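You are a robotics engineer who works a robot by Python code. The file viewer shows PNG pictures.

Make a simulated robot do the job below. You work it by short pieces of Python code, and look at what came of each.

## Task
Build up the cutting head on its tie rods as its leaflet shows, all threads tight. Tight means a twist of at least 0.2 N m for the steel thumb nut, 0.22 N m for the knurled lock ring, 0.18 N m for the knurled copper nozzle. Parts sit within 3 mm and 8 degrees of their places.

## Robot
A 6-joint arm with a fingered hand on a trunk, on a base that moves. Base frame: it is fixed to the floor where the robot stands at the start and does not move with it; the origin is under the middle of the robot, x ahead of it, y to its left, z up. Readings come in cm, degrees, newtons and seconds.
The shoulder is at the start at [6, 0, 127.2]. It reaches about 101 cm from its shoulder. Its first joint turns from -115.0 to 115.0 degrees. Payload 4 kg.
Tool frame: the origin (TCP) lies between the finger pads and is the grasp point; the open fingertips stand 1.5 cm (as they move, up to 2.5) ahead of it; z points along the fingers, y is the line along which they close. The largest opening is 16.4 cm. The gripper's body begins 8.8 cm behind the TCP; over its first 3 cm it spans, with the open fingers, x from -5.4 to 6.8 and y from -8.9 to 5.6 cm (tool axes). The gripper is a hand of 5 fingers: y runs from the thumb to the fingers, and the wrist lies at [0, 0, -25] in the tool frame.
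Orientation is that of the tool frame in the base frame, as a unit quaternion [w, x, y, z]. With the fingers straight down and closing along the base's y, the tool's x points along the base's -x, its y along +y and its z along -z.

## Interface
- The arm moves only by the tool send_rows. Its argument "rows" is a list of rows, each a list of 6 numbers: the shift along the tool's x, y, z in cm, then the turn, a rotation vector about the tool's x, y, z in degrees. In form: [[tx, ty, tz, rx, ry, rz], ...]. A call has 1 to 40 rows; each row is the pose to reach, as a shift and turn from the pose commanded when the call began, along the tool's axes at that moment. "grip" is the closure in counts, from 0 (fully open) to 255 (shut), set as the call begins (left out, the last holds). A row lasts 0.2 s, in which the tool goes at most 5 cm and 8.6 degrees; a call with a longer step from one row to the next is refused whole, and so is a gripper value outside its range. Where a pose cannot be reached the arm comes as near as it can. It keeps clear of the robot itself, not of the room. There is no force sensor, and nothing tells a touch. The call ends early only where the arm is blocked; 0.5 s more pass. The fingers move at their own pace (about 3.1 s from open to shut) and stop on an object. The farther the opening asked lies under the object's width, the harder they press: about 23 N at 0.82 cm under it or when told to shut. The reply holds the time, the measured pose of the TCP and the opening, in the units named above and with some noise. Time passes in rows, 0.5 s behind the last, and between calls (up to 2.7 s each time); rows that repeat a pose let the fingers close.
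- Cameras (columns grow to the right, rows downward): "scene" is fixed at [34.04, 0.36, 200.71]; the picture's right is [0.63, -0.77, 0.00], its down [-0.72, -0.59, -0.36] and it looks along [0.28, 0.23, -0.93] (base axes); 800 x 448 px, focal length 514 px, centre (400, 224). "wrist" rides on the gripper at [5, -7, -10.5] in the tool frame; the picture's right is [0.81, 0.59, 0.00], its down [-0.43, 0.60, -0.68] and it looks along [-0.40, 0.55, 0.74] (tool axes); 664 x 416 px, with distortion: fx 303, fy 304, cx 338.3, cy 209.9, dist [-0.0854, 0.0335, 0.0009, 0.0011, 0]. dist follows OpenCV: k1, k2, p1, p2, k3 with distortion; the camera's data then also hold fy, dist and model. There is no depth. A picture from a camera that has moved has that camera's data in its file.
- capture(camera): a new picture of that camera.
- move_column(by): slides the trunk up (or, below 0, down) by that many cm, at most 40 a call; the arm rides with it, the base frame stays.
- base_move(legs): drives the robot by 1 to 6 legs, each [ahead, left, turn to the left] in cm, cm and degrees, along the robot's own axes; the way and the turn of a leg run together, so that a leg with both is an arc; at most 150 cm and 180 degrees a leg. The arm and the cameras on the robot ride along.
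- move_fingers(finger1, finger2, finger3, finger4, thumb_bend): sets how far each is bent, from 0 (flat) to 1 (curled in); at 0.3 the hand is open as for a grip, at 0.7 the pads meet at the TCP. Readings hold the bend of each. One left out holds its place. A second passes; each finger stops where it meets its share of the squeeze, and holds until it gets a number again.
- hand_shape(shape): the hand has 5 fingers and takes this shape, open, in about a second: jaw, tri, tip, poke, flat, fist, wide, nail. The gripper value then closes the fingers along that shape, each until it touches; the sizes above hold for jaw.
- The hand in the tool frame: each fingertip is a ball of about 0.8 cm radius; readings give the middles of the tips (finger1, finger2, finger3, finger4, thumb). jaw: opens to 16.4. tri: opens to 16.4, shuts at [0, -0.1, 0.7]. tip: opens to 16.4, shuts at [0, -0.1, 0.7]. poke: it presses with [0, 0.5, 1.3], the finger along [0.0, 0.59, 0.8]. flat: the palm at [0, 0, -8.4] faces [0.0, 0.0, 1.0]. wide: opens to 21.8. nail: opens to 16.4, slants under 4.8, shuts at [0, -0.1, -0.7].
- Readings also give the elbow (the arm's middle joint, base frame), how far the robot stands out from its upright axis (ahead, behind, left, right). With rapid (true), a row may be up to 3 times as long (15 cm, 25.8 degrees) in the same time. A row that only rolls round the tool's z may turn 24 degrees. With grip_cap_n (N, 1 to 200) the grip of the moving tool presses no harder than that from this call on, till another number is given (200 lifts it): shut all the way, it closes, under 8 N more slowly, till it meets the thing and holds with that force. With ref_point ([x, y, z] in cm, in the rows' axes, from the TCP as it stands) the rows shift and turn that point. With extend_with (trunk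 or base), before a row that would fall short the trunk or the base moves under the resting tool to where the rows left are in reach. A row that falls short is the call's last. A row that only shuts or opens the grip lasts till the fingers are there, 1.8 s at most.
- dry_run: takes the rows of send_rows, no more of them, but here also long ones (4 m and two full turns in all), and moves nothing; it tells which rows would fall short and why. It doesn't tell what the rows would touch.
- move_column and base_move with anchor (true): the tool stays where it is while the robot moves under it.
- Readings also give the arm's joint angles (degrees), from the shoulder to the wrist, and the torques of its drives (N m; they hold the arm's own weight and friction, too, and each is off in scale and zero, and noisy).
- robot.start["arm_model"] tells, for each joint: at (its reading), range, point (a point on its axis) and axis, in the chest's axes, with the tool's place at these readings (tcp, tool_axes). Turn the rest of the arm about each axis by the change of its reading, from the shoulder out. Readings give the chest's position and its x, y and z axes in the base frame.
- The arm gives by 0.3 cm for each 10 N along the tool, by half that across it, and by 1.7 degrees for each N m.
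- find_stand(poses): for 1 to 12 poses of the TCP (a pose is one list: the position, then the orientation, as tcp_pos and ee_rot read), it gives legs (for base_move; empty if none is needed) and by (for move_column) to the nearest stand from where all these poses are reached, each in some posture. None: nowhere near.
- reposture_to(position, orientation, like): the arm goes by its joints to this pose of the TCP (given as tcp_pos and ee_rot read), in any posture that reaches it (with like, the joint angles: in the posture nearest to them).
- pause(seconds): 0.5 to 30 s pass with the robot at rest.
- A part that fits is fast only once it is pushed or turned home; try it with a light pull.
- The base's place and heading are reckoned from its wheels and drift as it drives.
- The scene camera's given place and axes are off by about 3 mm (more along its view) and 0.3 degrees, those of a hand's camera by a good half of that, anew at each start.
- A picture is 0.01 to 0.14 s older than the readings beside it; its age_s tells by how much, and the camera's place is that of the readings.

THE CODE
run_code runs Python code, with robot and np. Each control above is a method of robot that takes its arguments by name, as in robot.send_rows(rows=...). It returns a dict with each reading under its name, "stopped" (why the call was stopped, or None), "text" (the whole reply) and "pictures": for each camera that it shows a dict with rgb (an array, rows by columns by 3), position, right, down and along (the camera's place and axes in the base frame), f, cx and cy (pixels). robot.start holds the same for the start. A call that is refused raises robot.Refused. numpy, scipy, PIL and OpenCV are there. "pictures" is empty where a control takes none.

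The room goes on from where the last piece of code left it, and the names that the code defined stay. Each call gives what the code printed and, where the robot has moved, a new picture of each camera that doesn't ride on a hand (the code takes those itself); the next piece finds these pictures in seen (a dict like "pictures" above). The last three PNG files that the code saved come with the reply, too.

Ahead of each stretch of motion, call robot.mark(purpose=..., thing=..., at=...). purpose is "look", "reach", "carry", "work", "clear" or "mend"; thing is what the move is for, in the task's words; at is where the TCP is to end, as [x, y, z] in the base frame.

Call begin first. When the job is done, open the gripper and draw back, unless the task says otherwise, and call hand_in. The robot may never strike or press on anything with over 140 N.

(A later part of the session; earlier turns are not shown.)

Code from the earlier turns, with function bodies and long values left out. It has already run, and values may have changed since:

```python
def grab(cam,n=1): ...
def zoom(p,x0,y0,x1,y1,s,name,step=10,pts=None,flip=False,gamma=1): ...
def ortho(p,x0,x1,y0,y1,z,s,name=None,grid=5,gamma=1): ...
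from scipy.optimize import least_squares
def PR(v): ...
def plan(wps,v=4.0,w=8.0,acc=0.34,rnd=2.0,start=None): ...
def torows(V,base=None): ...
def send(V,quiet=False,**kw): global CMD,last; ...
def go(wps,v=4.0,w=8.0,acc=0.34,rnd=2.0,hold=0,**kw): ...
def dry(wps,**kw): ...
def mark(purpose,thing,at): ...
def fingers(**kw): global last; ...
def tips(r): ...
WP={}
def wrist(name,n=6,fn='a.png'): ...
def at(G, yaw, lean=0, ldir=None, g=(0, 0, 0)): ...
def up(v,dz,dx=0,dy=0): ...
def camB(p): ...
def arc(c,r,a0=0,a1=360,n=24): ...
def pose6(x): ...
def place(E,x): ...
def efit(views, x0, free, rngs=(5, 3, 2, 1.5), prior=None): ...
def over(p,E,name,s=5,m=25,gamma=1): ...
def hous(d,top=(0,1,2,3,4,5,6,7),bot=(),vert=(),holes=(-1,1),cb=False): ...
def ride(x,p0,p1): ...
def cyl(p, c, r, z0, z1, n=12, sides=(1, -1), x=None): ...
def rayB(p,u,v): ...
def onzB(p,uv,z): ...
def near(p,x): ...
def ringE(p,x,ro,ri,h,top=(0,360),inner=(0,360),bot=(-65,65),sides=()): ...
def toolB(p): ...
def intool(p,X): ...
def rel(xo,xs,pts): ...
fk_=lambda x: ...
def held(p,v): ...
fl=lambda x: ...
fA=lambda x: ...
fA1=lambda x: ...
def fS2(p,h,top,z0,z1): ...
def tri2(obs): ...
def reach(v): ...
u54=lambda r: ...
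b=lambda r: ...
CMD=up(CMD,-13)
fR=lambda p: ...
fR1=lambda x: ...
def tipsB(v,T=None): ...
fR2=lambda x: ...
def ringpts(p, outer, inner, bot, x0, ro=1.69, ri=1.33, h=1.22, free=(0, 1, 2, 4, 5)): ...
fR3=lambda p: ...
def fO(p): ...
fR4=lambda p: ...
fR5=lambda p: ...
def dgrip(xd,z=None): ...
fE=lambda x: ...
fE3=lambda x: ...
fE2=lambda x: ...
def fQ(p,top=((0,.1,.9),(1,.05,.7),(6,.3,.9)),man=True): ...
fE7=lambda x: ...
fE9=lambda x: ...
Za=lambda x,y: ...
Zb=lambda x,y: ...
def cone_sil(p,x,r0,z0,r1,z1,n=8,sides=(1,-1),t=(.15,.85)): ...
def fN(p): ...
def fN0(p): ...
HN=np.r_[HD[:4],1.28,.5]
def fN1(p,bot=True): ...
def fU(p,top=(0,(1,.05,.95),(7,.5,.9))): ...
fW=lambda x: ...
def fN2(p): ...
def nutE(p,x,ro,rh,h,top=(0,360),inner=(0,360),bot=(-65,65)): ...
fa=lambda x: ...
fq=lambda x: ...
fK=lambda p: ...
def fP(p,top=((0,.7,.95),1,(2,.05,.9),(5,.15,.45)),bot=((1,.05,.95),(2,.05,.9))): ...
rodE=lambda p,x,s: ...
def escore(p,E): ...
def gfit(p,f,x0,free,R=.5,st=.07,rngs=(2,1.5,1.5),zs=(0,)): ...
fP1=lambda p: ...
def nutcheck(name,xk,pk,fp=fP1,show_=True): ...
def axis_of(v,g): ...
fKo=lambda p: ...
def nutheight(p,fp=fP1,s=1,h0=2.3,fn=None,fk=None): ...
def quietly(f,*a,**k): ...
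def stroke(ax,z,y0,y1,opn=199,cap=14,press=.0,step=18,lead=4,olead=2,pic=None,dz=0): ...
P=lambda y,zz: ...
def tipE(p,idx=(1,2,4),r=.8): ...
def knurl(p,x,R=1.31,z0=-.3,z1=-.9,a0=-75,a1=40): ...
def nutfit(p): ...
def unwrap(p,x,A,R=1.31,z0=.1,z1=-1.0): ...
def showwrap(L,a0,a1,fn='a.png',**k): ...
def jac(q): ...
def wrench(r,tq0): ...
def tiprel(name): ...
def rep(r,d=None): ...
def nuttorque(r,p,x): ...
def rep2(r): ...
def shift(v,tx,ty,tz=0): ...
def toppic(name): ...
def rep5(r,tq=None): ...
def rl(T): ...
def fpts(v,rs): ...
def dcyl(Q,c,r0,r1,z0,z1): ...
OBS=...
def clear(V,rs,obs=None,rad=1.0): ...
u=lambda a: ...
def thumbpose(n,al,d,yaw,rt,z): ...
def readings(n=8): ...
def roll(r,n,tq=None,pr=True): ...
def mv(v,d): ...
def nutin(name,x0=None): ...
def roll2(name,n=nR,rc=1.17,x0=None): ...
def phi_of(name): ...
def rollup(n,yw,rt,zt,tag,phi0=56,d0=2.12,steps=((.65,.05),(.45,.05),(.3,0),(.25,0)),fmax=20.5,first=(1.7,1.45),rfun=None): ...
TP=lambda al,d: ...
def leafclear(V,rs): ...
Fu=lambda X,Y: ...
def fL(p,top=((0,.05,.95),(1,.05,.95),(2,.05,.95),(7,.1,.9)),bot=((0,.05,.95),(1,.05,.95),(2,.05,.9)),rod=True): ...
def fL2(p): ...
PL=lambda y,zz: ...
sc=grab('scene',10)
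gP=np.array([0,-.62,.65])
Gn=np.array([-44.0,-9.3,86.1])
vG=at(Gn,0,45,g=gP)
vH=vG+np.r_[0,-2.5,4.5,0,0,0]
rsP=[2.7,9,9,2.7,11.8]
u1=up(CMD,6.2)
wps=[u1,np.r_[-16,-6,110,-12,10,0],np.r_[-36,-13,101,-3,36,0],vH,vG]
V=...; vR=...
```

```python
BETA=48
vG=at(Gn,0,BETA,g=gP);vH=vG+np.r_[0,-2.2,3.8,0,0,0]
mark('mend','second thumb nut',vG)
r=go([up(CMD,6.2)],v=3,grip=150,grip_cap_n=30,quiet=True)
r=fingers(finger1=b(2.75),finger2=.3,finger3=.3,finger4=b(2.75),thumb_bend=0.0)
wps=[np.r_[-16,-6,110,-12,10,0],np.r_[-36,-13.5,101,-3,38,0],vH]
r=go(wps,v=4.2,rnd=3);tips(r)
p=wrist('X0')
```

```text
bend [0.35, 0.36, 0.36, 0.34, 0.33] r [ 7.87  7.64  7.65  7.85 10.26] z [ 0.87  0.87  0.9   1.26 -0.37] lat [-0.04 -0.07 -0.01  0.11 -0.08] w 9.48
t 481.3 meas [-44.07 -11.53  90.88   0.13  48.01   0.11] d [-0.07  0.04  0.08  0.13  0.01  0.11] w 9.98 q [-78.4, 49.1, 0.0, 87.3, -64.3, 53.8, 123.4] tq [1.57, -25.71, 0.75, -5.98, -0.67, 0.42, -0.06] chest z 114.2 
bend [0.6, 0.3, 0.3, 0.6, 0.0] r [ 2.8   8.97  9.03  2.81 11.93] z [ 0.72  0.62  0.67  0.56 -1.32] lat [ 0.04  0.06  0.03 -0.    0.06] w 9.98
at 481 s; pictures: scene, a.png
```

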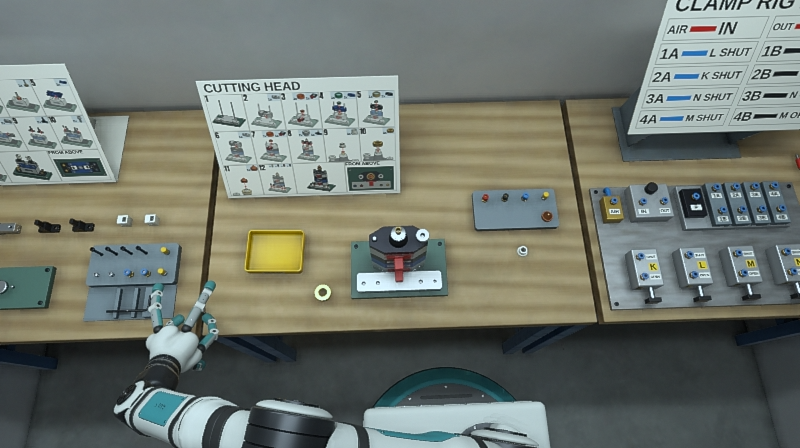

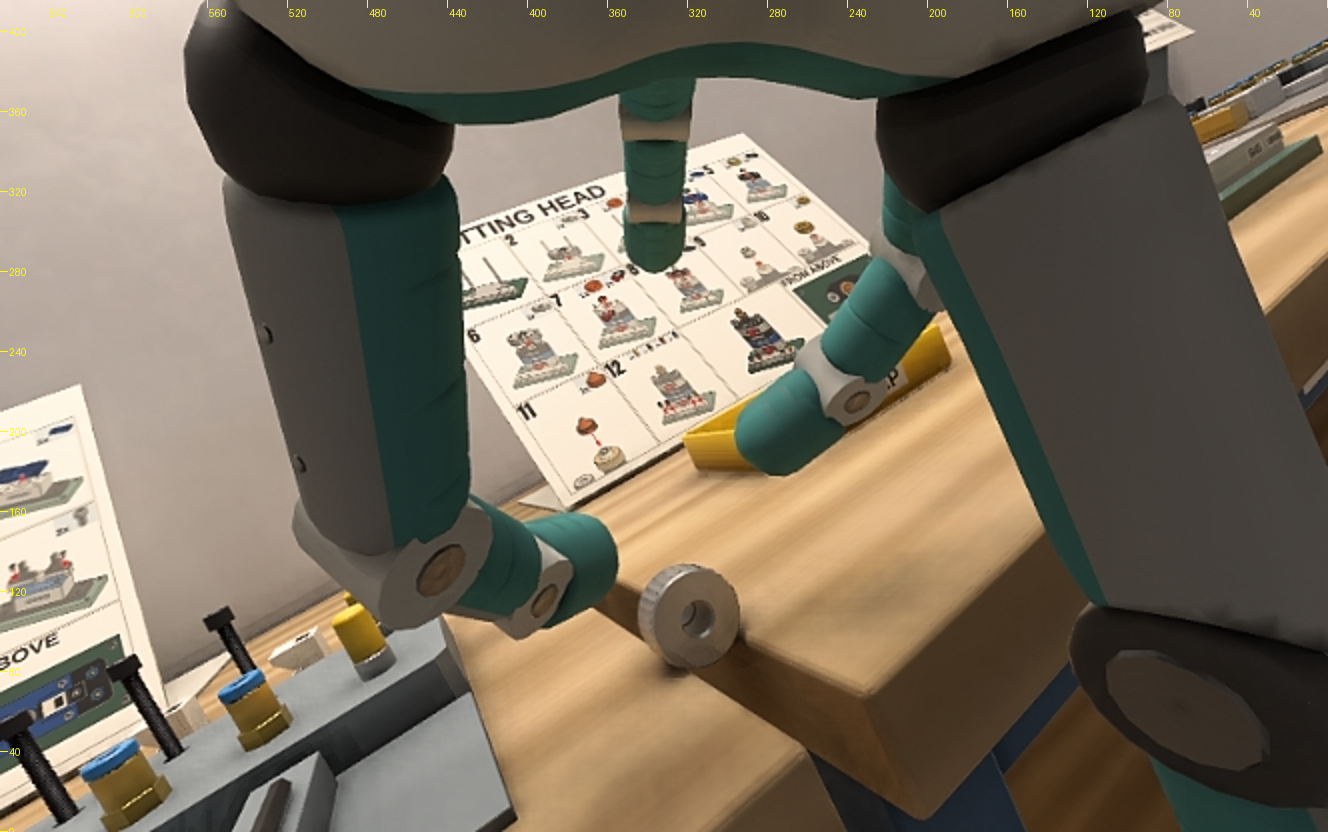

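```python
p=WP['X0']
fS=lambda p:(lambda x:ringE(p,x,1.27,.5,1.12,bot=(-50,50)))
o_,r_=rayB(p,*Fu(697,616));print(o_,r_)
x0=np.r_[o_+r_*(-9.85-o_[1])/r_[1],0,90,0];print(x0)
xs=efit([(p,fS(p))],x0,[0,1,2],rngs=(4,3,2,1.5));xs2=efit([(p,fS(p))],xs,[0,1,2,4,5],rngs=(2,1.5))
print(pose6(xs2)[1][:,2])
over(p,fS(p)(xs2),'b.png',s=9,gamma=.6)
for nm,q in [('R corner',(866,694)),('R edge',(625,565)),('R front',(1040,535)),('L corner',(805,752)),('L edge',(610,618)),('plate',(516,815))]: print(nm,onzB(p,Fu(*q),84.9).round(2))
```

```text
[-49.30736318 -24.10537783  92.78983141] [ 0.29551503  0.86797942 -0.39910222]
[-44.45393195  -9.85        86.23512189   0.          90.           0.        ]
fit [-44.39  -9.63  86.03   0.    90.     0.  ] med 0.15 in 0.9 sd [0.01 0.04 0.02]
fit [-44.38  -9.59  86.02   0.    91.34  -2.16] med 0.14 in 0.96 sd [0.01 0.04 0.02 0.44 0.89]
[-0.02364978 -0.99943427 -0.02391311]
R corner [-43.59 -14.48  84.9 ]
R edge [-42.5    1.64  84.9 ]
R front [-37.47 -14.66  84.9 ]
L corner [-45.34 -14.51  84.9 ]
L edge [-45.08  -2.85  84.9 ]
plate [-50.44  -9.99  84.9 ]
at 481 s; pictures: b.png
```

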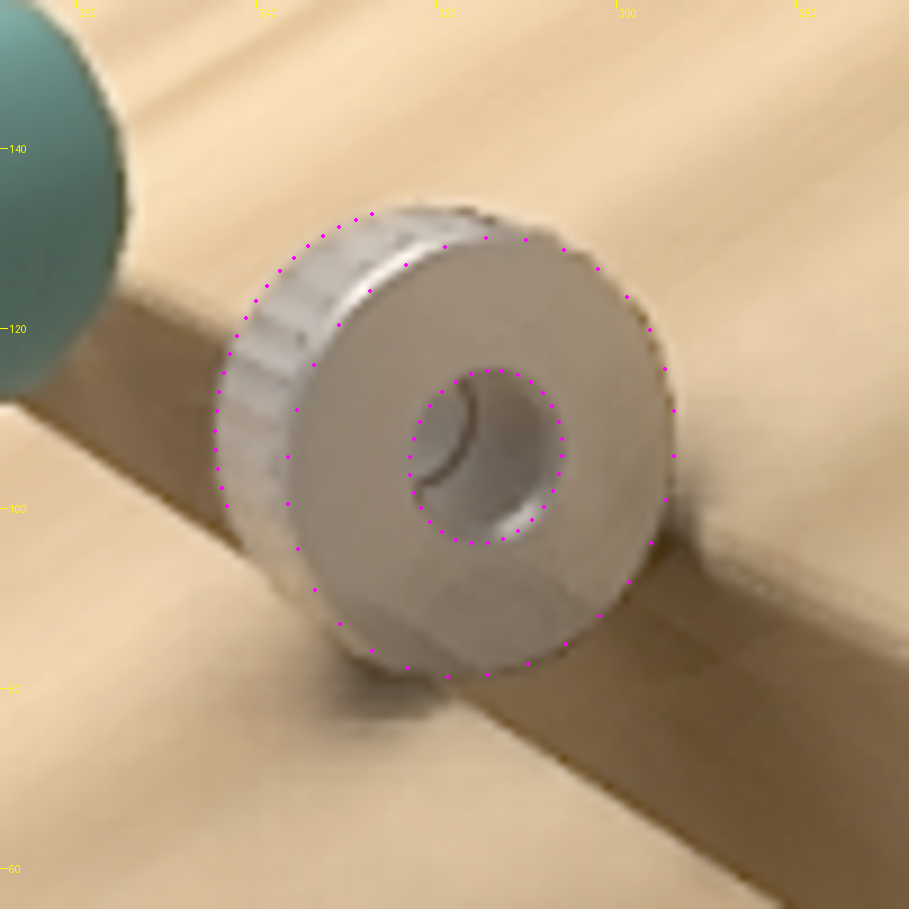

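```python
Gn=np.array([-44.36,-9.06,86.15]);vG=at(Gn,-1,BETA,g=gP)
r=go([vG+np.r_[0,-.6,1.8,0,0,0],vG],v=1.4,rnd=1)
p=wrist('X1');xs=gfit(p,fS(p),np.r_[-44.38,-9.6,86.02,0,90,0],[0,1,2],R=.3,zs=(-.2,0,.2))
def tiprelS(p,x):
    t,R=toolB(p);T=np.array(p['r']['fingertips'])[[0,3]]@R.T+t;c,Rn=pose6(x);print('tips in nut frame',((T-c)@Rn).round(2).tolist())
tiprelS(p,xs)
```

```text
t 483.0 meas [-44.46  -9.17  87.15  -1.05  48.29  -0.66] d [-0.09 -0.05  0.1  -0.05  0.3   0.18] w 9.98 q [-76.4, 54.6, 0.0, 83.2, -66.2, 52.5, 125.0] tq [1.7, -26.56, 0.76, -5.81, -0.7, 0.4, -0.07] chest z 114.2 
fit [-44.44  -9.75  85.92   0.    90.     0.  ] med 0.13 in 0.95 sd [0.01 0.02 0.01]
tips in nut frame [[-2.68, 0.07, -0.36], [2.64, 0.17, -0.18]]
at 483 s; pictures: scene, a.png
```

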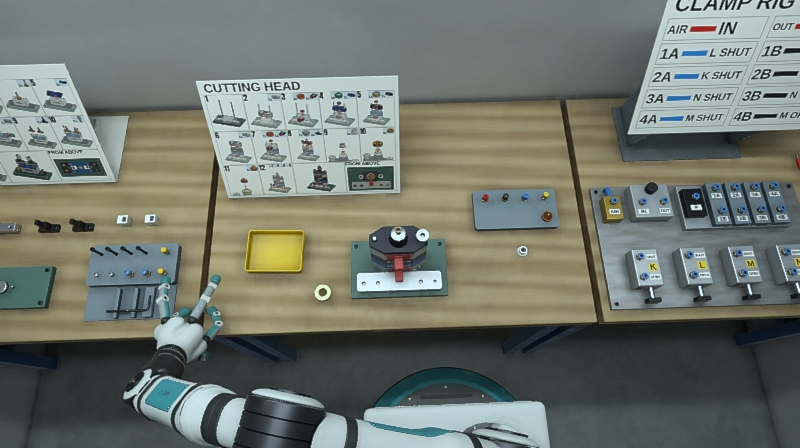

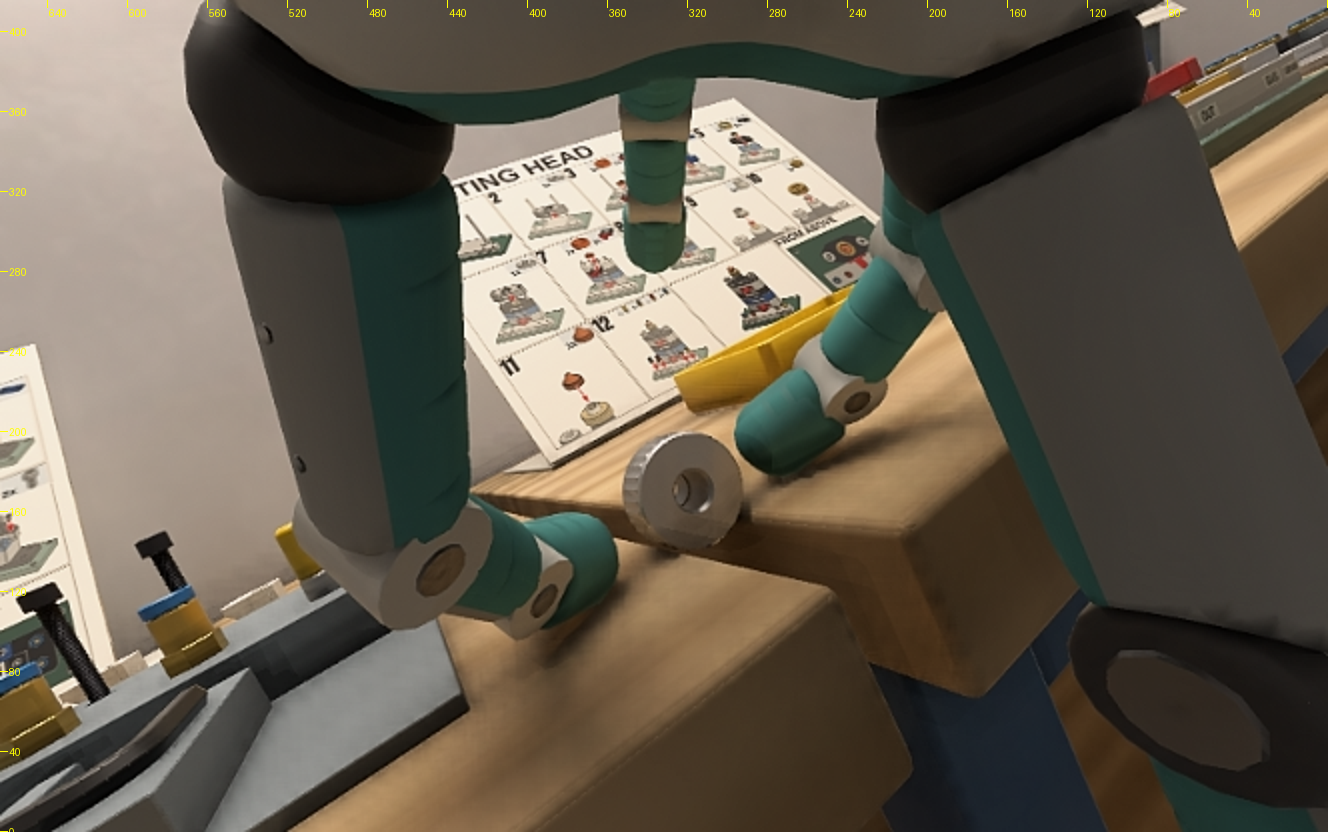

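```python
r=send([CMD+np.r_[0,.2,-.1,0,0,0]],quiet=True)
r=fingers(finger1=.665,finger4=.665)
p=wrist('X2');xs=gfit(p,fS(p),xs,[0,1,2],R=.3,zs=(-.2,0,.2));tiprelS(p,xs);print(r['fingertips'])
```

```text
bend [0.64, 0.3, 0.3, 0.64, 0.0] r [ 1.85  8.97  9.03  1.96 11.93] z [ 0.81  0.62  0.67  0.9  -1.32] lat [-0.24  0.06  0.03  0.05  0.06] w 10.27
fit [-44.52  -9.32  86.05   0.    90.     0.  ] med 0.28 in 0.92 sd [0.02 0.03 0.01]
tips in nut frame [[-1.81, 0.22, -0.76], [1.9, -0.02, -0.62]]
[[1.83, -0.34, 0.81], [5.32, 7.22, 0.62], [-5.28, 7.32, 0.67], [-1.88, -0.56, 0.9], [-0.06, -11.93, -1.32]]
at 485 s; pictures: scene, a.png
```

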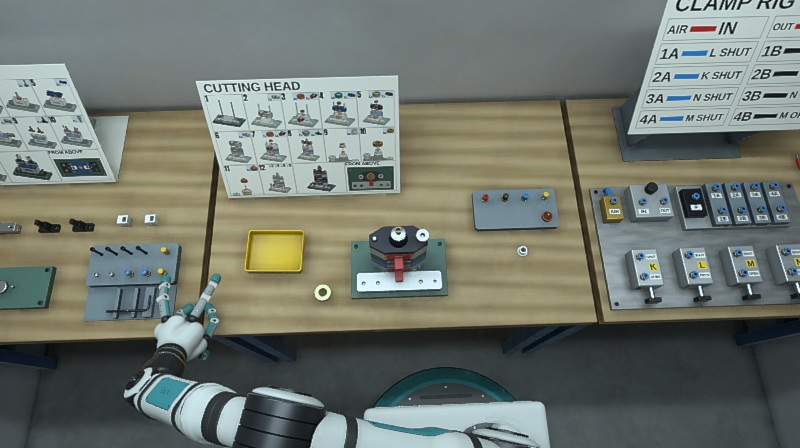

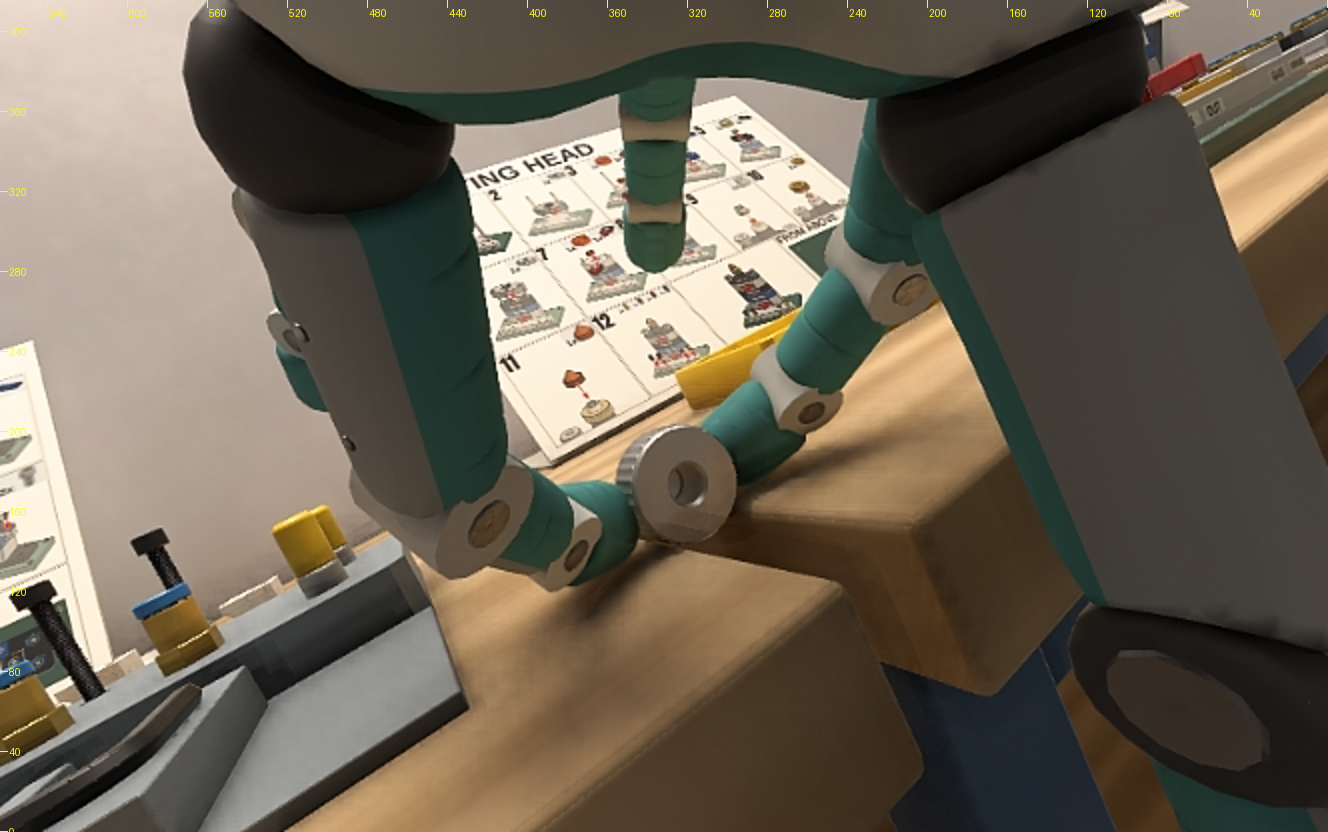

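```python
fS2=lambda p:(lambda x:np.r_[ringE(p,x,1.27,.5,1.12,bot=(-50,10))])
xs=efit([(p,fS2(p))],xs,[0,1,2,4,5],rngs=(2,1.5));pk=p;print(pose6(xs)[1][:,2].round(3));tiprelS(p,xs)
r=go([up(CMD,1.2)],v=.6,quiet=True);print(r['fingertips'])
p=wrist('X3');xp=ride(xs,pk,p);xs=efit([(p,fS2(p))],xp,[0,1,2,4,5],rngs=(4,3,2,1.5));print('slip',(xs-xp).round(2),pose6(xs)[1][:,2].round(3));tiprelS(p,xs);pk=p
over(p,fS2(p)(xs),'b.png',s=8,m=35,gamma=.6)
```

```text
fit [-44.53  -9.33  86.04   0.    92.88   1.17] med 0.17 in 0.96 sd [0.01 0.03 0.01 0.51 0.88]
[ 0.013 -0.999 -0.05 ]
tips in nut frame [[-1.79, 0.17, -0.81], [1.92, -0.02, -0.61]]
[[1.66, -0.69, 0.72], [5.32, 7.22, 0.62], [-5.28, 7.32, 0.67], [-1.88, -0.65, 0.88], [-0.06, -11.93, -1.32]]
fit [-44.95 -10.78  87.48   0.15  91.12  19.98] med 0.29 in 0.72 sd [0.   0.   0.01 1.   0.9 ]
slip [-0.41 -1.25  0.19  0.   -1.67 18.71] [ 0.214 -0.975 -0.057]
tips in nut frame [[-0.76, -0.44, -1.93], [2.65, 0.25, -1.26]]
at 486 s; pictures: scene, a.png, b.png
```

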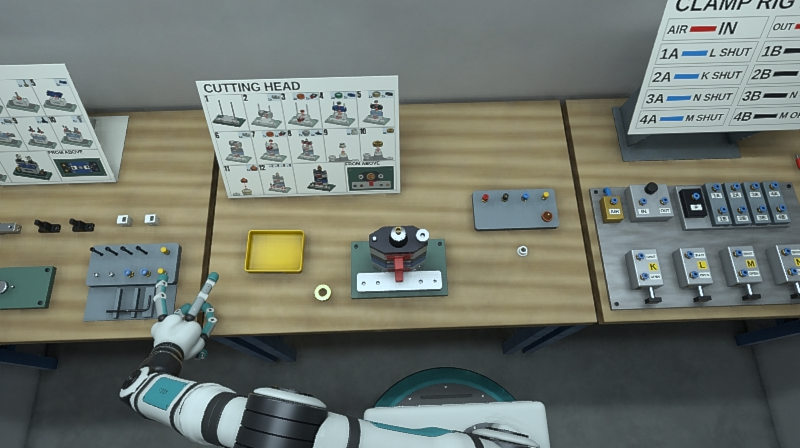

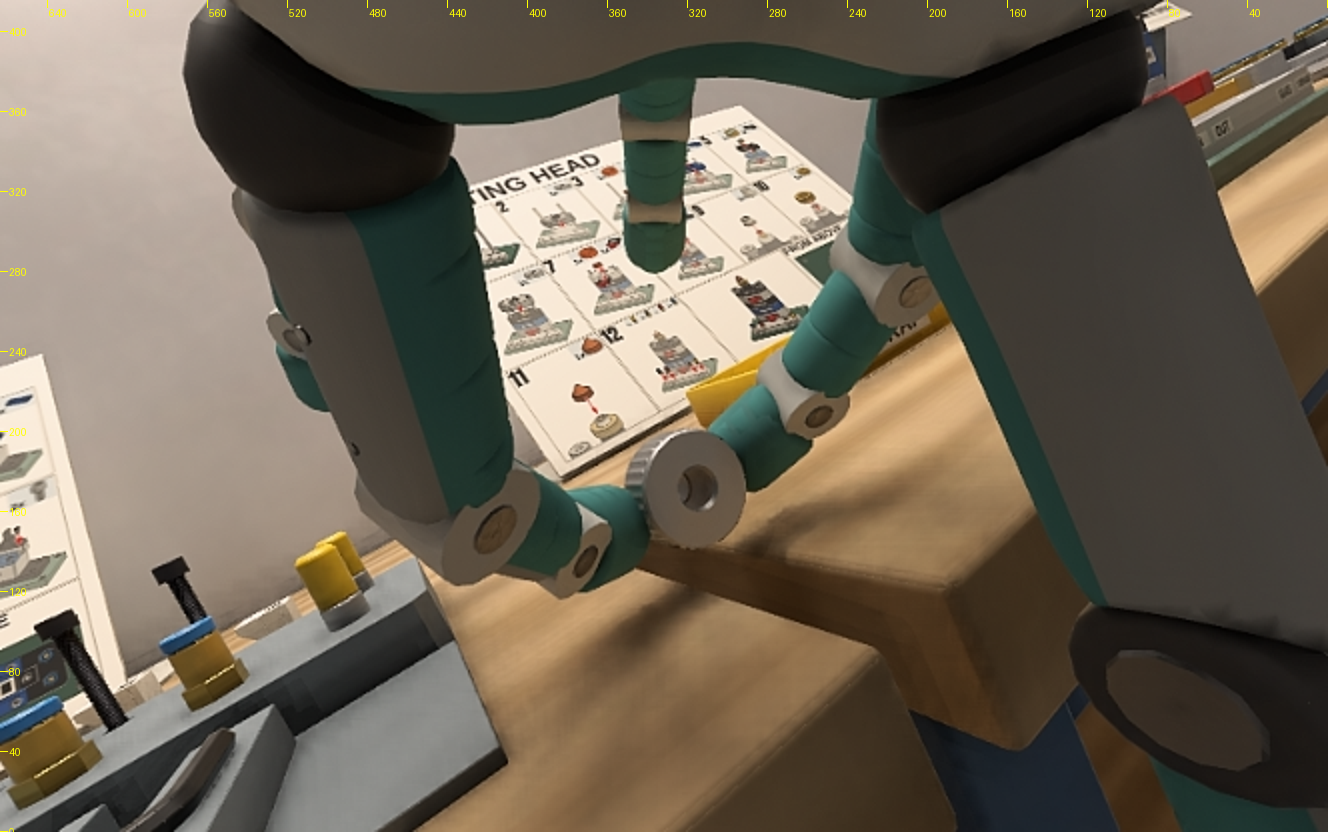

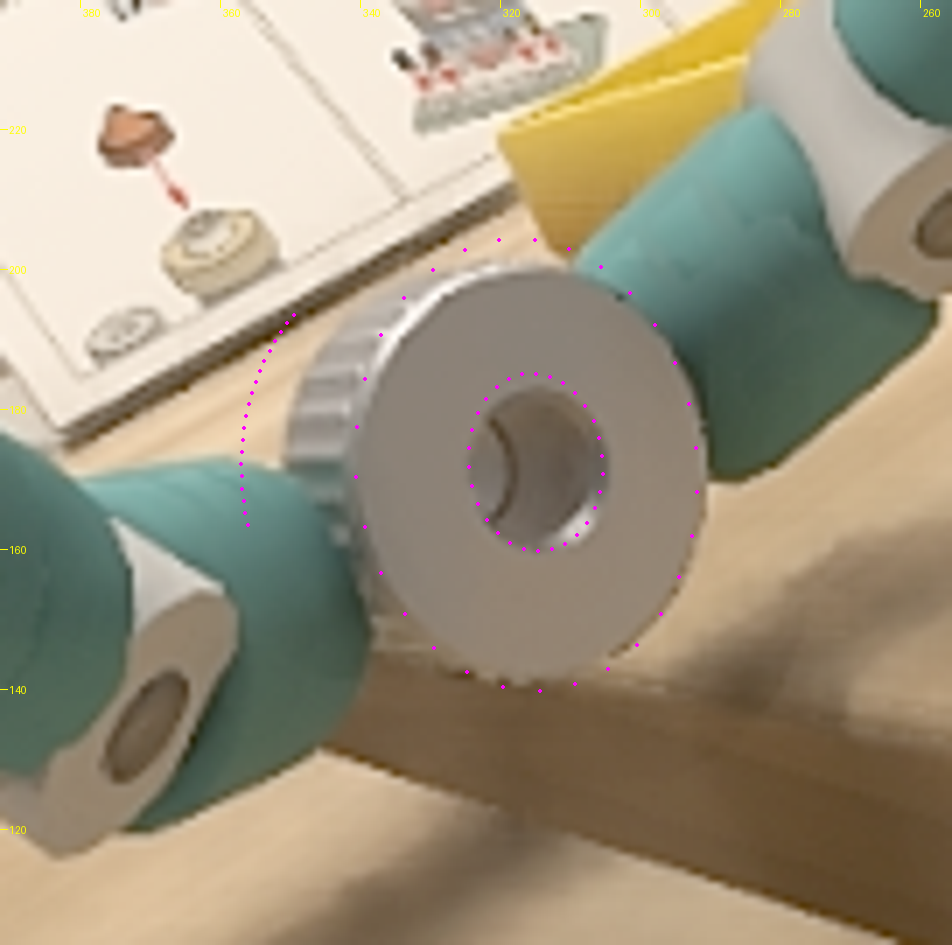

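```python
def robustfit(p,f,x0,R=.4,zs=(-.3,-.15,0,.15,.3)):
    x=quietly(gfit,p,f,x0,[0,1,2],R=R,zs=zs);return efit([(p,f)],x,[0,1,2,4,5],rngs=(2,1.5,1.5))
p=WP['X3'];xs=robustfit(p,fS2(p),xp);print('slip',(xs-xp).round(2),pose6(xs)[1][:,2].round(3));tiprelS(p,xs);pk=p
t,R=toolB(p);print('axis in tool',(pose6(xs)[1][:,2]@R).round(3),'centre in tool',intool(p,xs[:3]).round(2))
over(p,fS2(p)(xs),'b.png',s=8,m=35,gamma=.6)
```

```text
fit [-44.45  -9.72  87.14   0.15  92.78   1.27] med 0.14 in 0.96 sd [0.01 0.03 0.01]
fit [-44.46  -9.75  87.14   0.15  90.75   5.15] med 0.15 in 0.94 sd [0.01 0.03 0.01 0.56 0.75]
slip [ 0.08 -0.22 -0.15  0.   -2.03  3.88] [ 0.057 -0.998 -0.016]
tips in nut frame [[-1.68, 0.07, -0.79], [1.86, 0.18, -0.68]]
axis in tool [-0.071 -0.678 -0.732] centre in tool [-0.07 -1.26  0.34]
at 486 s; pictures: b.png
```

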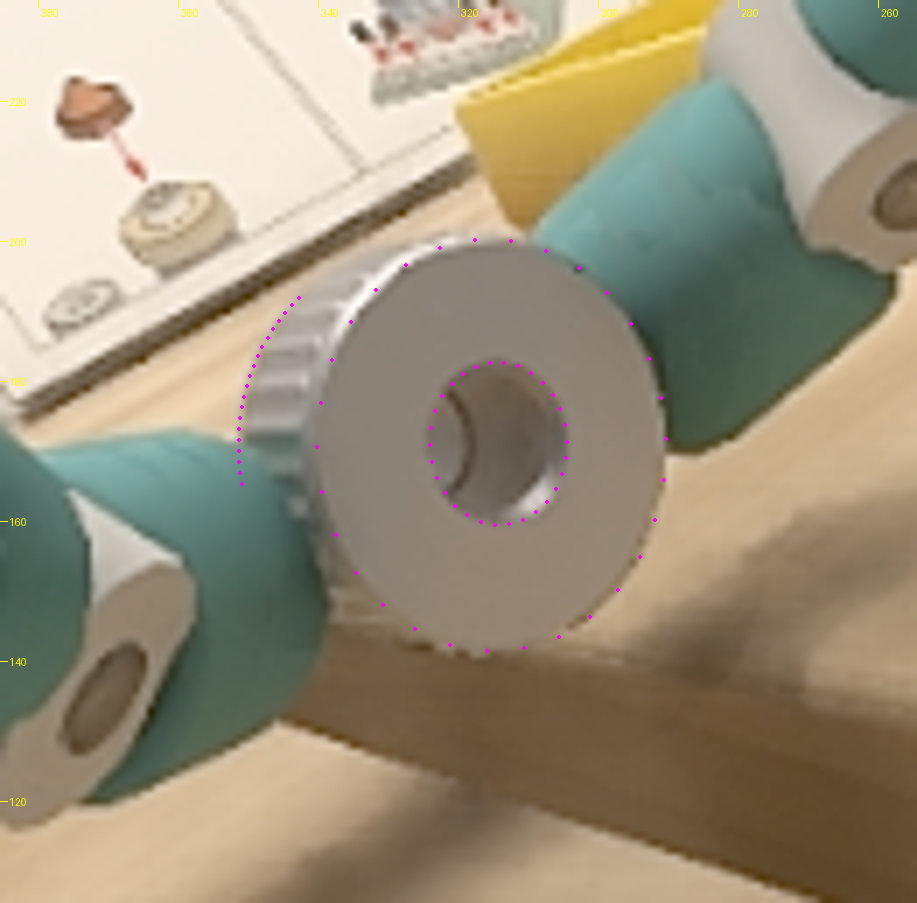

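```python
from matplotlib.path import Path as MPath
def dbox(Q,lo,hi): return np.linalg.norm(np.maximum(np.maximum(np.array(lo)-Q,Q-np.array(hi)),0),axis=-1)
BOX={'stackA':((-2.3,-2.9,86),(3.8,2.8,102.8)),'stackB':((-4,-2.1,86),(5.5,2.0,102.8)),'stackC':((-5.2,-1.2,86),(6.7,1.1,102.8)),'handle':((-.2,-5.8,89),(1.7,-2.8,100.6)),'manifold':((-9.1,-6.9,85),(10.6,-3.4,88.3)),'tray':((-34.5,-1.2,85),(-21,9.3,87)),'table':((-200,-14.6,80),(200,45,85)),'lplate':((-75,-10.2,85),(-50.2,8,90))}
def clearB(V,rs,B=None,rad=1.0):
    Q=np.array([fpts(v,rs) for v in np.atleast_2d(V)])
    return {k:(dbox(Q,*o).min((0,2))-rad).round(1).tolist() for k,o in (B or BOX).items()}
def placepose(p,x,G,yaw):
    t,R=toolB(p);a=pose6(x)[1][:,2]@R;c=intool(p,x[:3])
    def f(l): return (PR(np.r_[0,0,0,yaw,l])[1]@a)[:2]
    l=least_squares(f,[20,-35]).x;v=np.r_[0,0,0,yaw,l];v[:3]=np.array(G)-PR(v)[1]@c;return v
vR=placepose(pk,xs,[-4.02,.05,107.2],122);print(vR.round(2))
wps=[up(CMD,9),np.r_[-36,-7,104,30,42,-8],np.r_[-18,-3,110,90,30,-28],up(vR,2,-3.5,-1.0),vR]
V=plan(wps,3.5,7.5,.3,3);print(len(V))
rsP=[1.9,9,9,1.9,11.9]
print(clearB(V[3:],rsP));print(clear(V,rsP,{k:OBS[k] for k in ['cone','tube','nutR']}));print(leafclear(V,rsP))
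print(robot.dry_run(rows=torows(V))['text'][:300])
```

```text
Traceback (most recent call last):
  File "code228", line 1, in <module>
    from matplotlib.path import Path as MPath
ModuleNotFoundError: No module named 'matplotlib'
at 486 s; pictures: none, as the robot has not moved
```

```python
def dbox(Q,lo,hi): return np.linalg.norm(np.maximum(np.maximum(np.array(lo)-Q,Q-np.array(hi)),0),axis=-1)
BOX={'stackA':((-2.3,-2.9,86),(3.8,2.8,102.8)),'stackB':((-4,-2.1,86),(5.5,2.0,102.8)),'stackC':((-5.2,-1.2,86),(6.7,1.1,102.8)),'handle':((-.2,-5.8,89),(1.7,-2.8,100.6)),'manifold':((-9.1,-6.9,85),(10.6,-3.4,88.3)),'tray':((-34.5,-1.2,85),(-21,9.3,87)),'table':((-200,-14.6,80),(200,45,85)),'lplate':((-75,-10.2,85),(-50.2,8,90))}
def clearB(V,rs,B=None,rad=1.0):
    Q=np.array([fpts(v,rs) for v in np.atleast_2d(V)])
    return {k:(dbox(Q,*o).min((0,2))-rad).round(1).tolist() for k,o in (B or BOX).items()}
def placepose(p,x,G,yaw):
    t,R=toolB(p);a=pose6(x)[1][:,2]@R;c=intool(p,x[:3])
    def f(l): return (PR(np.r_[0,0,0,yaw,l])[1]@a)[:2]
    l=least_squares(f,[20,-35]).x;v=np.r_[0,0,0,yaw,l];v[:3]=np.array(G)-PR(v)[1]@c;return v
vR=placepose(pk,xs,[-4.02,.05,107.2],122);print(vR.round(2))
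wps=[up(CMD,9),np.r_[-36,-7,104,30,42,-8],np.r_[-18,-3,110,90,30,-28],up(vR,2,-3.5,-1.0),vR]
V=plan(wps,3.5,7.5,.3,3);print(len(V))
rsP=[1.9,9,9,1.9,11.9]
for k,v_ in clearB(V[3:],rsP).items(): print(k,v_)
print(clear(V,rsP,{k:OBS[k] for k in ['cone','tube','nutR']}));print(leafclear(V,rsP))
print(robot.dry_run(rows=torows(V))['text'][:300])
```

```text
[ -4.97  -0.61 106.59 122.    26.47 -33.87]
23
stackA [2.6, 4.9, 8.8, 3.7, 11.5]
stackB [2.5, 4.7, 7.1, 2.9, 11.6]
stackC [2.5, 5.2, 5.9, 2.7, 11.7]
handle [5.5, 5.3, 11.7, 7.8, 14.9]
manifold [17.1, 11.4, 13.3, 17.9, 19.7]
tray [14.7, 15.5, 15.4, 13.2, 16.1]
table [10.6, 14.7, 15.4, 10.8, 4.5]
lplate [7.2, 11.3, 16.3, 10.0, 9.3]
{'cone': [1.74, 7.42, 10.08, 3.66, 8.72], 'tube': [2.64, 10.23, 12.42, 4.53, 6.68], 'nutR': [6.73, 11.91, 15.54, 8.69, 10.24]}
[24.8  24.26 21.9  24.24 27.29]
every row is in reach
fingertips at the last pose, as now bent (base frame): [[56.8, 23.7, 106.5], [50.4, 22.1, 100.9], [53.0, 32.4, 101.6], [57.9, 27.2, 106.6], [63.7, 22.9, 115.7]]
at 486 s; pictures: scene
```

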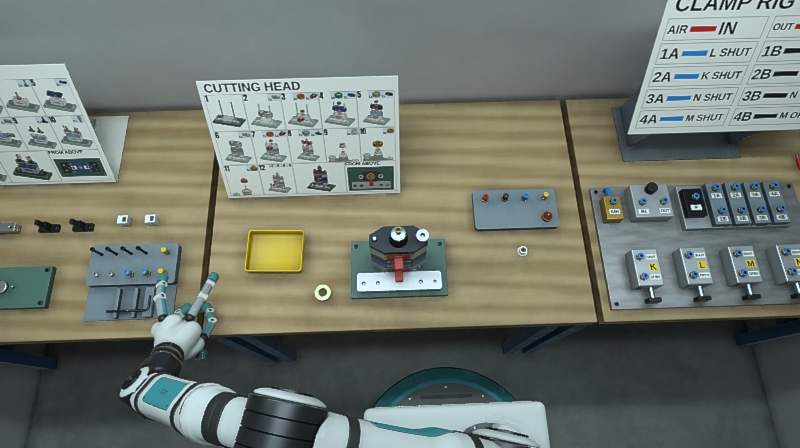

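```python
mark('mend','second thumb nut',vR)
r=send(V);print(r['fingertips'])
p=wrist('X4');xp=ride(xs,pk,p);print(xp.round(2),pose6(xp)[1][:,2].round(3))
```

```text
t 491.1 meas [ -5.02  -0.68 106.72 122.09  26.57 -33.59] d [-0.06 -0.07  0.13  0.09  0.1   0.29] w 10.02 q [-47.0, 13.1, 0.0, 116.2, -46.8, 67.2, -49.7] tq [0.85, -15.99, 0.67, -6.39, -0.85, 0.6, -0.01] chest z 114.2 
[[1.66, -0.69, 0.72], [5.14, 7.16, 0.7], [-5.28, 7.32, 0.67], [-1.88, -0.65, 0.88], [-0.06, -11.93, -1.32]]
[ -4.1   -0.03 107.33 120.57   0.16   0.06] [ 0.001 -0.003  1.   ]
at 491 s; pictures: scene, a.png
```

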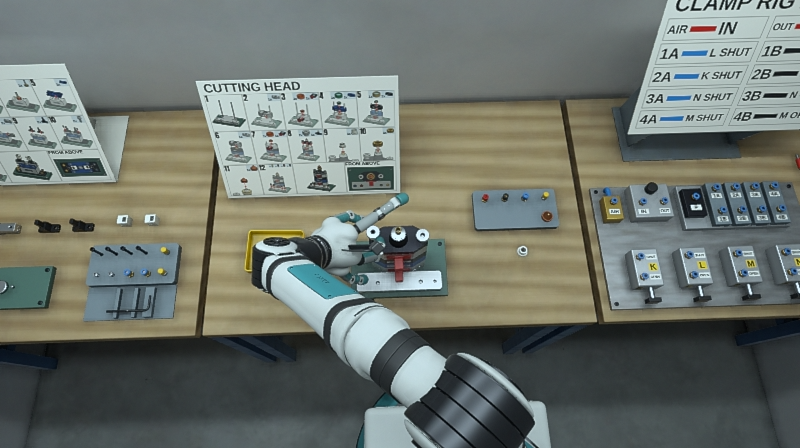

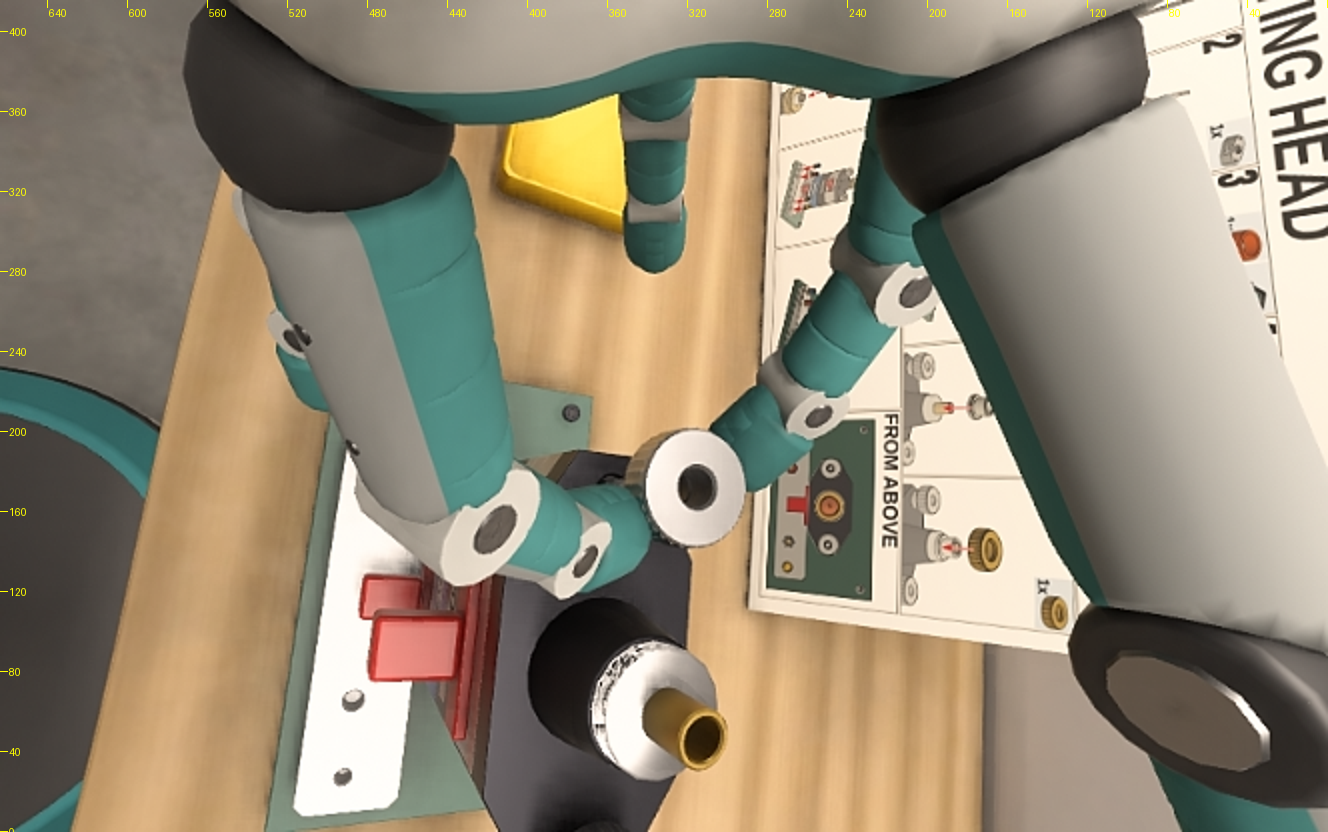

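```python
def fT(p,top=((0,.05,.3),(1,.3,.95),(2,.05,.5),(5,.05,.15),(5,.7,.95),(4,.5,.95),(7,.3,.95))):
    def f(x):
        a=near(p,x)
        return np.r_[place(np.r_[hous(HN,top=top,bot=(),holes=()),arc([0,0,0],1.95,a-70,a+70,16),arc([0,0,3.84],1.37,a+60,a+130,8),arc([0,0,3.84],1.37,a-130,a-60,8),arc([0,0,5.45],.58,a+90,a+270,12)],x),cyl(p,(0,0),.58,4.0,5.2,6,x=x)]
    return f
p=WP['X4']
xq=gfit(p,fT(p),np.r_[.74,-.07,102.85,-.7,0,0],[0,1,2,3],zs=(-.15,0,.15))
fS3=lambda p:(lambda x:ringE(p,x,1.27,.5,1.12,bot=(-50,-5)))
xk=efit([(p,fS3(p))],xp,[0,1,2],rngs=(2,1.5,1.5));xt=efit([(p,fS3(p))],xk,[0,1,2,4,5],rngs=(2,1.5))
print('rel',rel(xk,xq,[[0,0,0],[0,0,-1.85]]),rel(xt,xq,[[0,0,0],[0,0,-1.85]]),camB(p)[0]);tiprelS(p,xk)
t,R=pose6(xq)
over(p,np.r_[fT(p)(xq),fS3(p)(xk),place(np.r_[arc([-4.8,0,0],.55,n=16),arc([-4.8,0,.95],.36,n=12)],xq)],'b.png',gamma=.6)
```

```text
fit [  0.81  -0.09 102.76  -0.59   0.     0.  ] med 0.18 in 0.89 sd [0.   0.01 0.01 0.08]
fit [ -4.14   0.01 107.23 120.57   0.16   0.06] med 0.1 in 0.99 sd [0. 0. 0.]
fit [ -4.14   0.01 107.23 120.57   0.14   0.79] med 0.07 in 0.98 sd [0.   0.01 0.02 0.29 0.52]
rel [[-4.94  0.05  4.47]
 [-4.94  0.06  2.62]] [[-4.94  0.05  4.47]
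 [-4.97  0.06  2.62]] [ -3.35909568  -7.0058477  118.63662815]
tips in nut frame [[-1.73, 0.06, -0.69], [1.81, 0.16, -0.58]]
at 491 s; pictures: b.png
```

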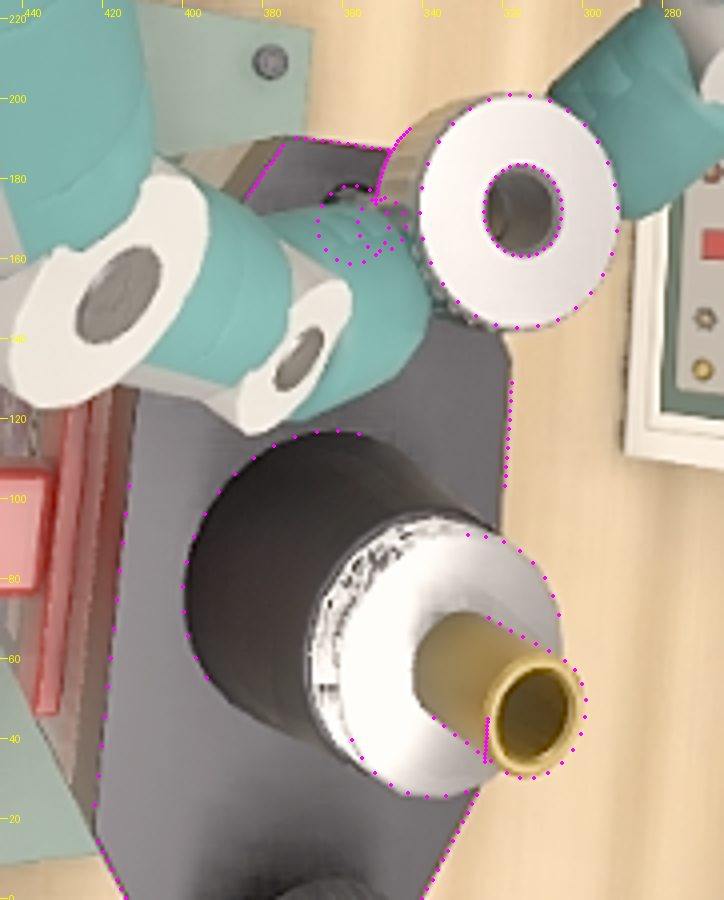

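```python
def chkT(name):
    global pk,xk,xq,p
    p=wrist(name,fn=None);xp=ride(xk,pk,p)
    xq=quietly(gfit,p,fT(p),np.r_[.78,-.07,102.8,-.7,0,0],[0,1,2,3],zs=(-.15,0,.15))
    xk=quietly(gfit,p,fS3(p),xp,[0,1,2],R=.25,zs=(-.2,0,.2));xt=efit([(p,fS3(p))],xk,[0,1,2,4,5],rngs=(2,1.5))
    print('slip',(xk-xp).round(2),'rel',rel(xk,xq,[[0,0,0]]),rel(xt,xq,[[0,0,0],[0,0,-1.85]]));tiprelS(p,xk);pk=p
    over(p,np.r_[fT(p)(xq),fS3(p)(xk)],'b.png',gamma=.6)
pk=WP['X4']
r=go([CMD+np.r_[.13,-.04,-1.4,0,0,0]],v=.8);tqT=np.array(r['joint torques']);chkT('X5')
```

```text
t 492.2 meas [ -4.78  -0.84 105.2  122.09  26.57 -33.59] d [ 0.06 -0.19  0.01  0.09  0.1   0.29] w 10.02 q [-46.9, 14.3, 0.0, 117.1, -47.5, 65.8, -48.0] tq [1.04, -16.22, 0.72, -6.2, -0.83, 0.57, -0.03] chest z 114.2 
fit [  0.7   -0.05 102.8   -0.59   0.     0.  ] med 0.13 in 0.91 sd [0.   0.   0.01 0.07]
fit [ -4.09  -0.05 105.89 120.51   0.14   0.12] med 0.07 in 0.98 sd [0. 0. 0.]
fit [ -4.09  -0.05 105.89 120.51   0.14   0.63] med 0.07 in 0.96 sd [0.   0.01 0.02 0.   0.  ]
slip [ 0.   -0.01  0.02  0.    0.    0.  ] rel [[-4.79 -0.05  3.08]] [[-4.79 -0.05  3.09]
 [-4.81 -0.05  1.24]]
tips in nut frame [[-1.72, 0.05, -0.71], [1.82, 0.16, -0.6]]
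at 492 s; pictures: scene, b.png
```

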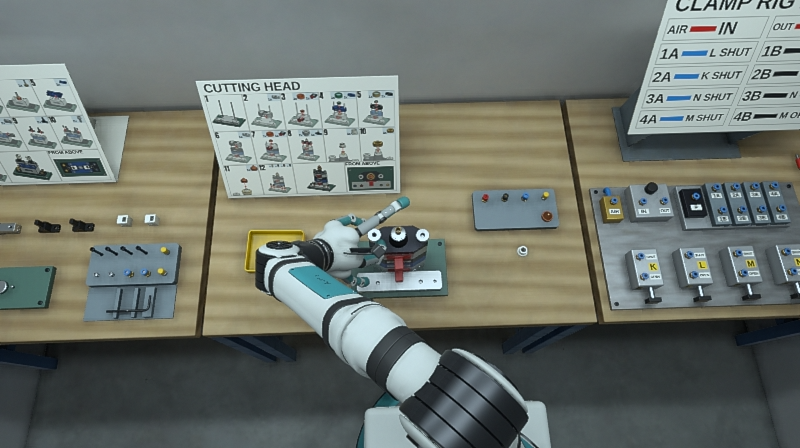

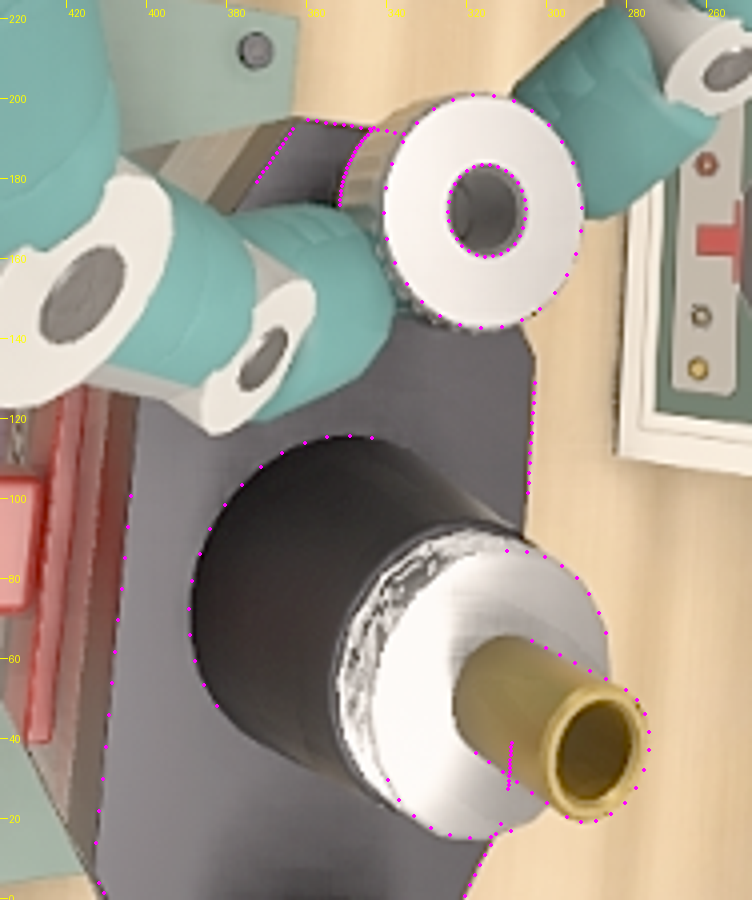

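```python
r=go([CMD+np.r_[0,.03,-.45,0,0,0]],v=.4,quiet=True);print(wrench(r,tqT).round(2),r['fingertips'][0],r['fingertips'][3]);chkT('X6')
h=rel(xk,xq,[[0,0,0]])[0]
if h[2]<2.72 and abs(h[0]+4.8)<.15 and abs(h[1])<.15:
    r=go([CMD+np.r_[0,0,-(h[2]-2.22),0,0,0]],v=.4,quiet=True);print(wrench(r,tqT).round(2),r['fingertips'][0],r['fingertips'][3]);chkT('X7')
```

```text
[0.13 0.06 0.16 0.02] [1.66, -0.69, 0.72] [-1.88, -0.65, 0.88]
fit [  0.91  -0.   102.76  -0.49   0.     0.  ] med 0.15 in 0.94 sd [0.   0.01 0.01 0.07]
fit [ -3.94  -0.07 105.5  120.57   0.13   0.09] med 0.08 in 0.98 sd [0.   0.01 0.02]
fit [ -3.93  -0.07 105.5  120.57  -0.13   0.47] med 0.07 in 0.98 sd [0.   0.01 0.02 0.28 0.54]
slip [ 0.   -0.    0.01  0.    0.    0.  ] rel [[-4.84 -0.11  2.74]] [[-4.84 -0.11  2.74]
 [-4.86 -0.12  0.89]]
tips in nut frame [[-1.71, 0.05, -0.72], [1.83, 0.16, -0.61]]
at 494 s; pictures: scene, b.png
```

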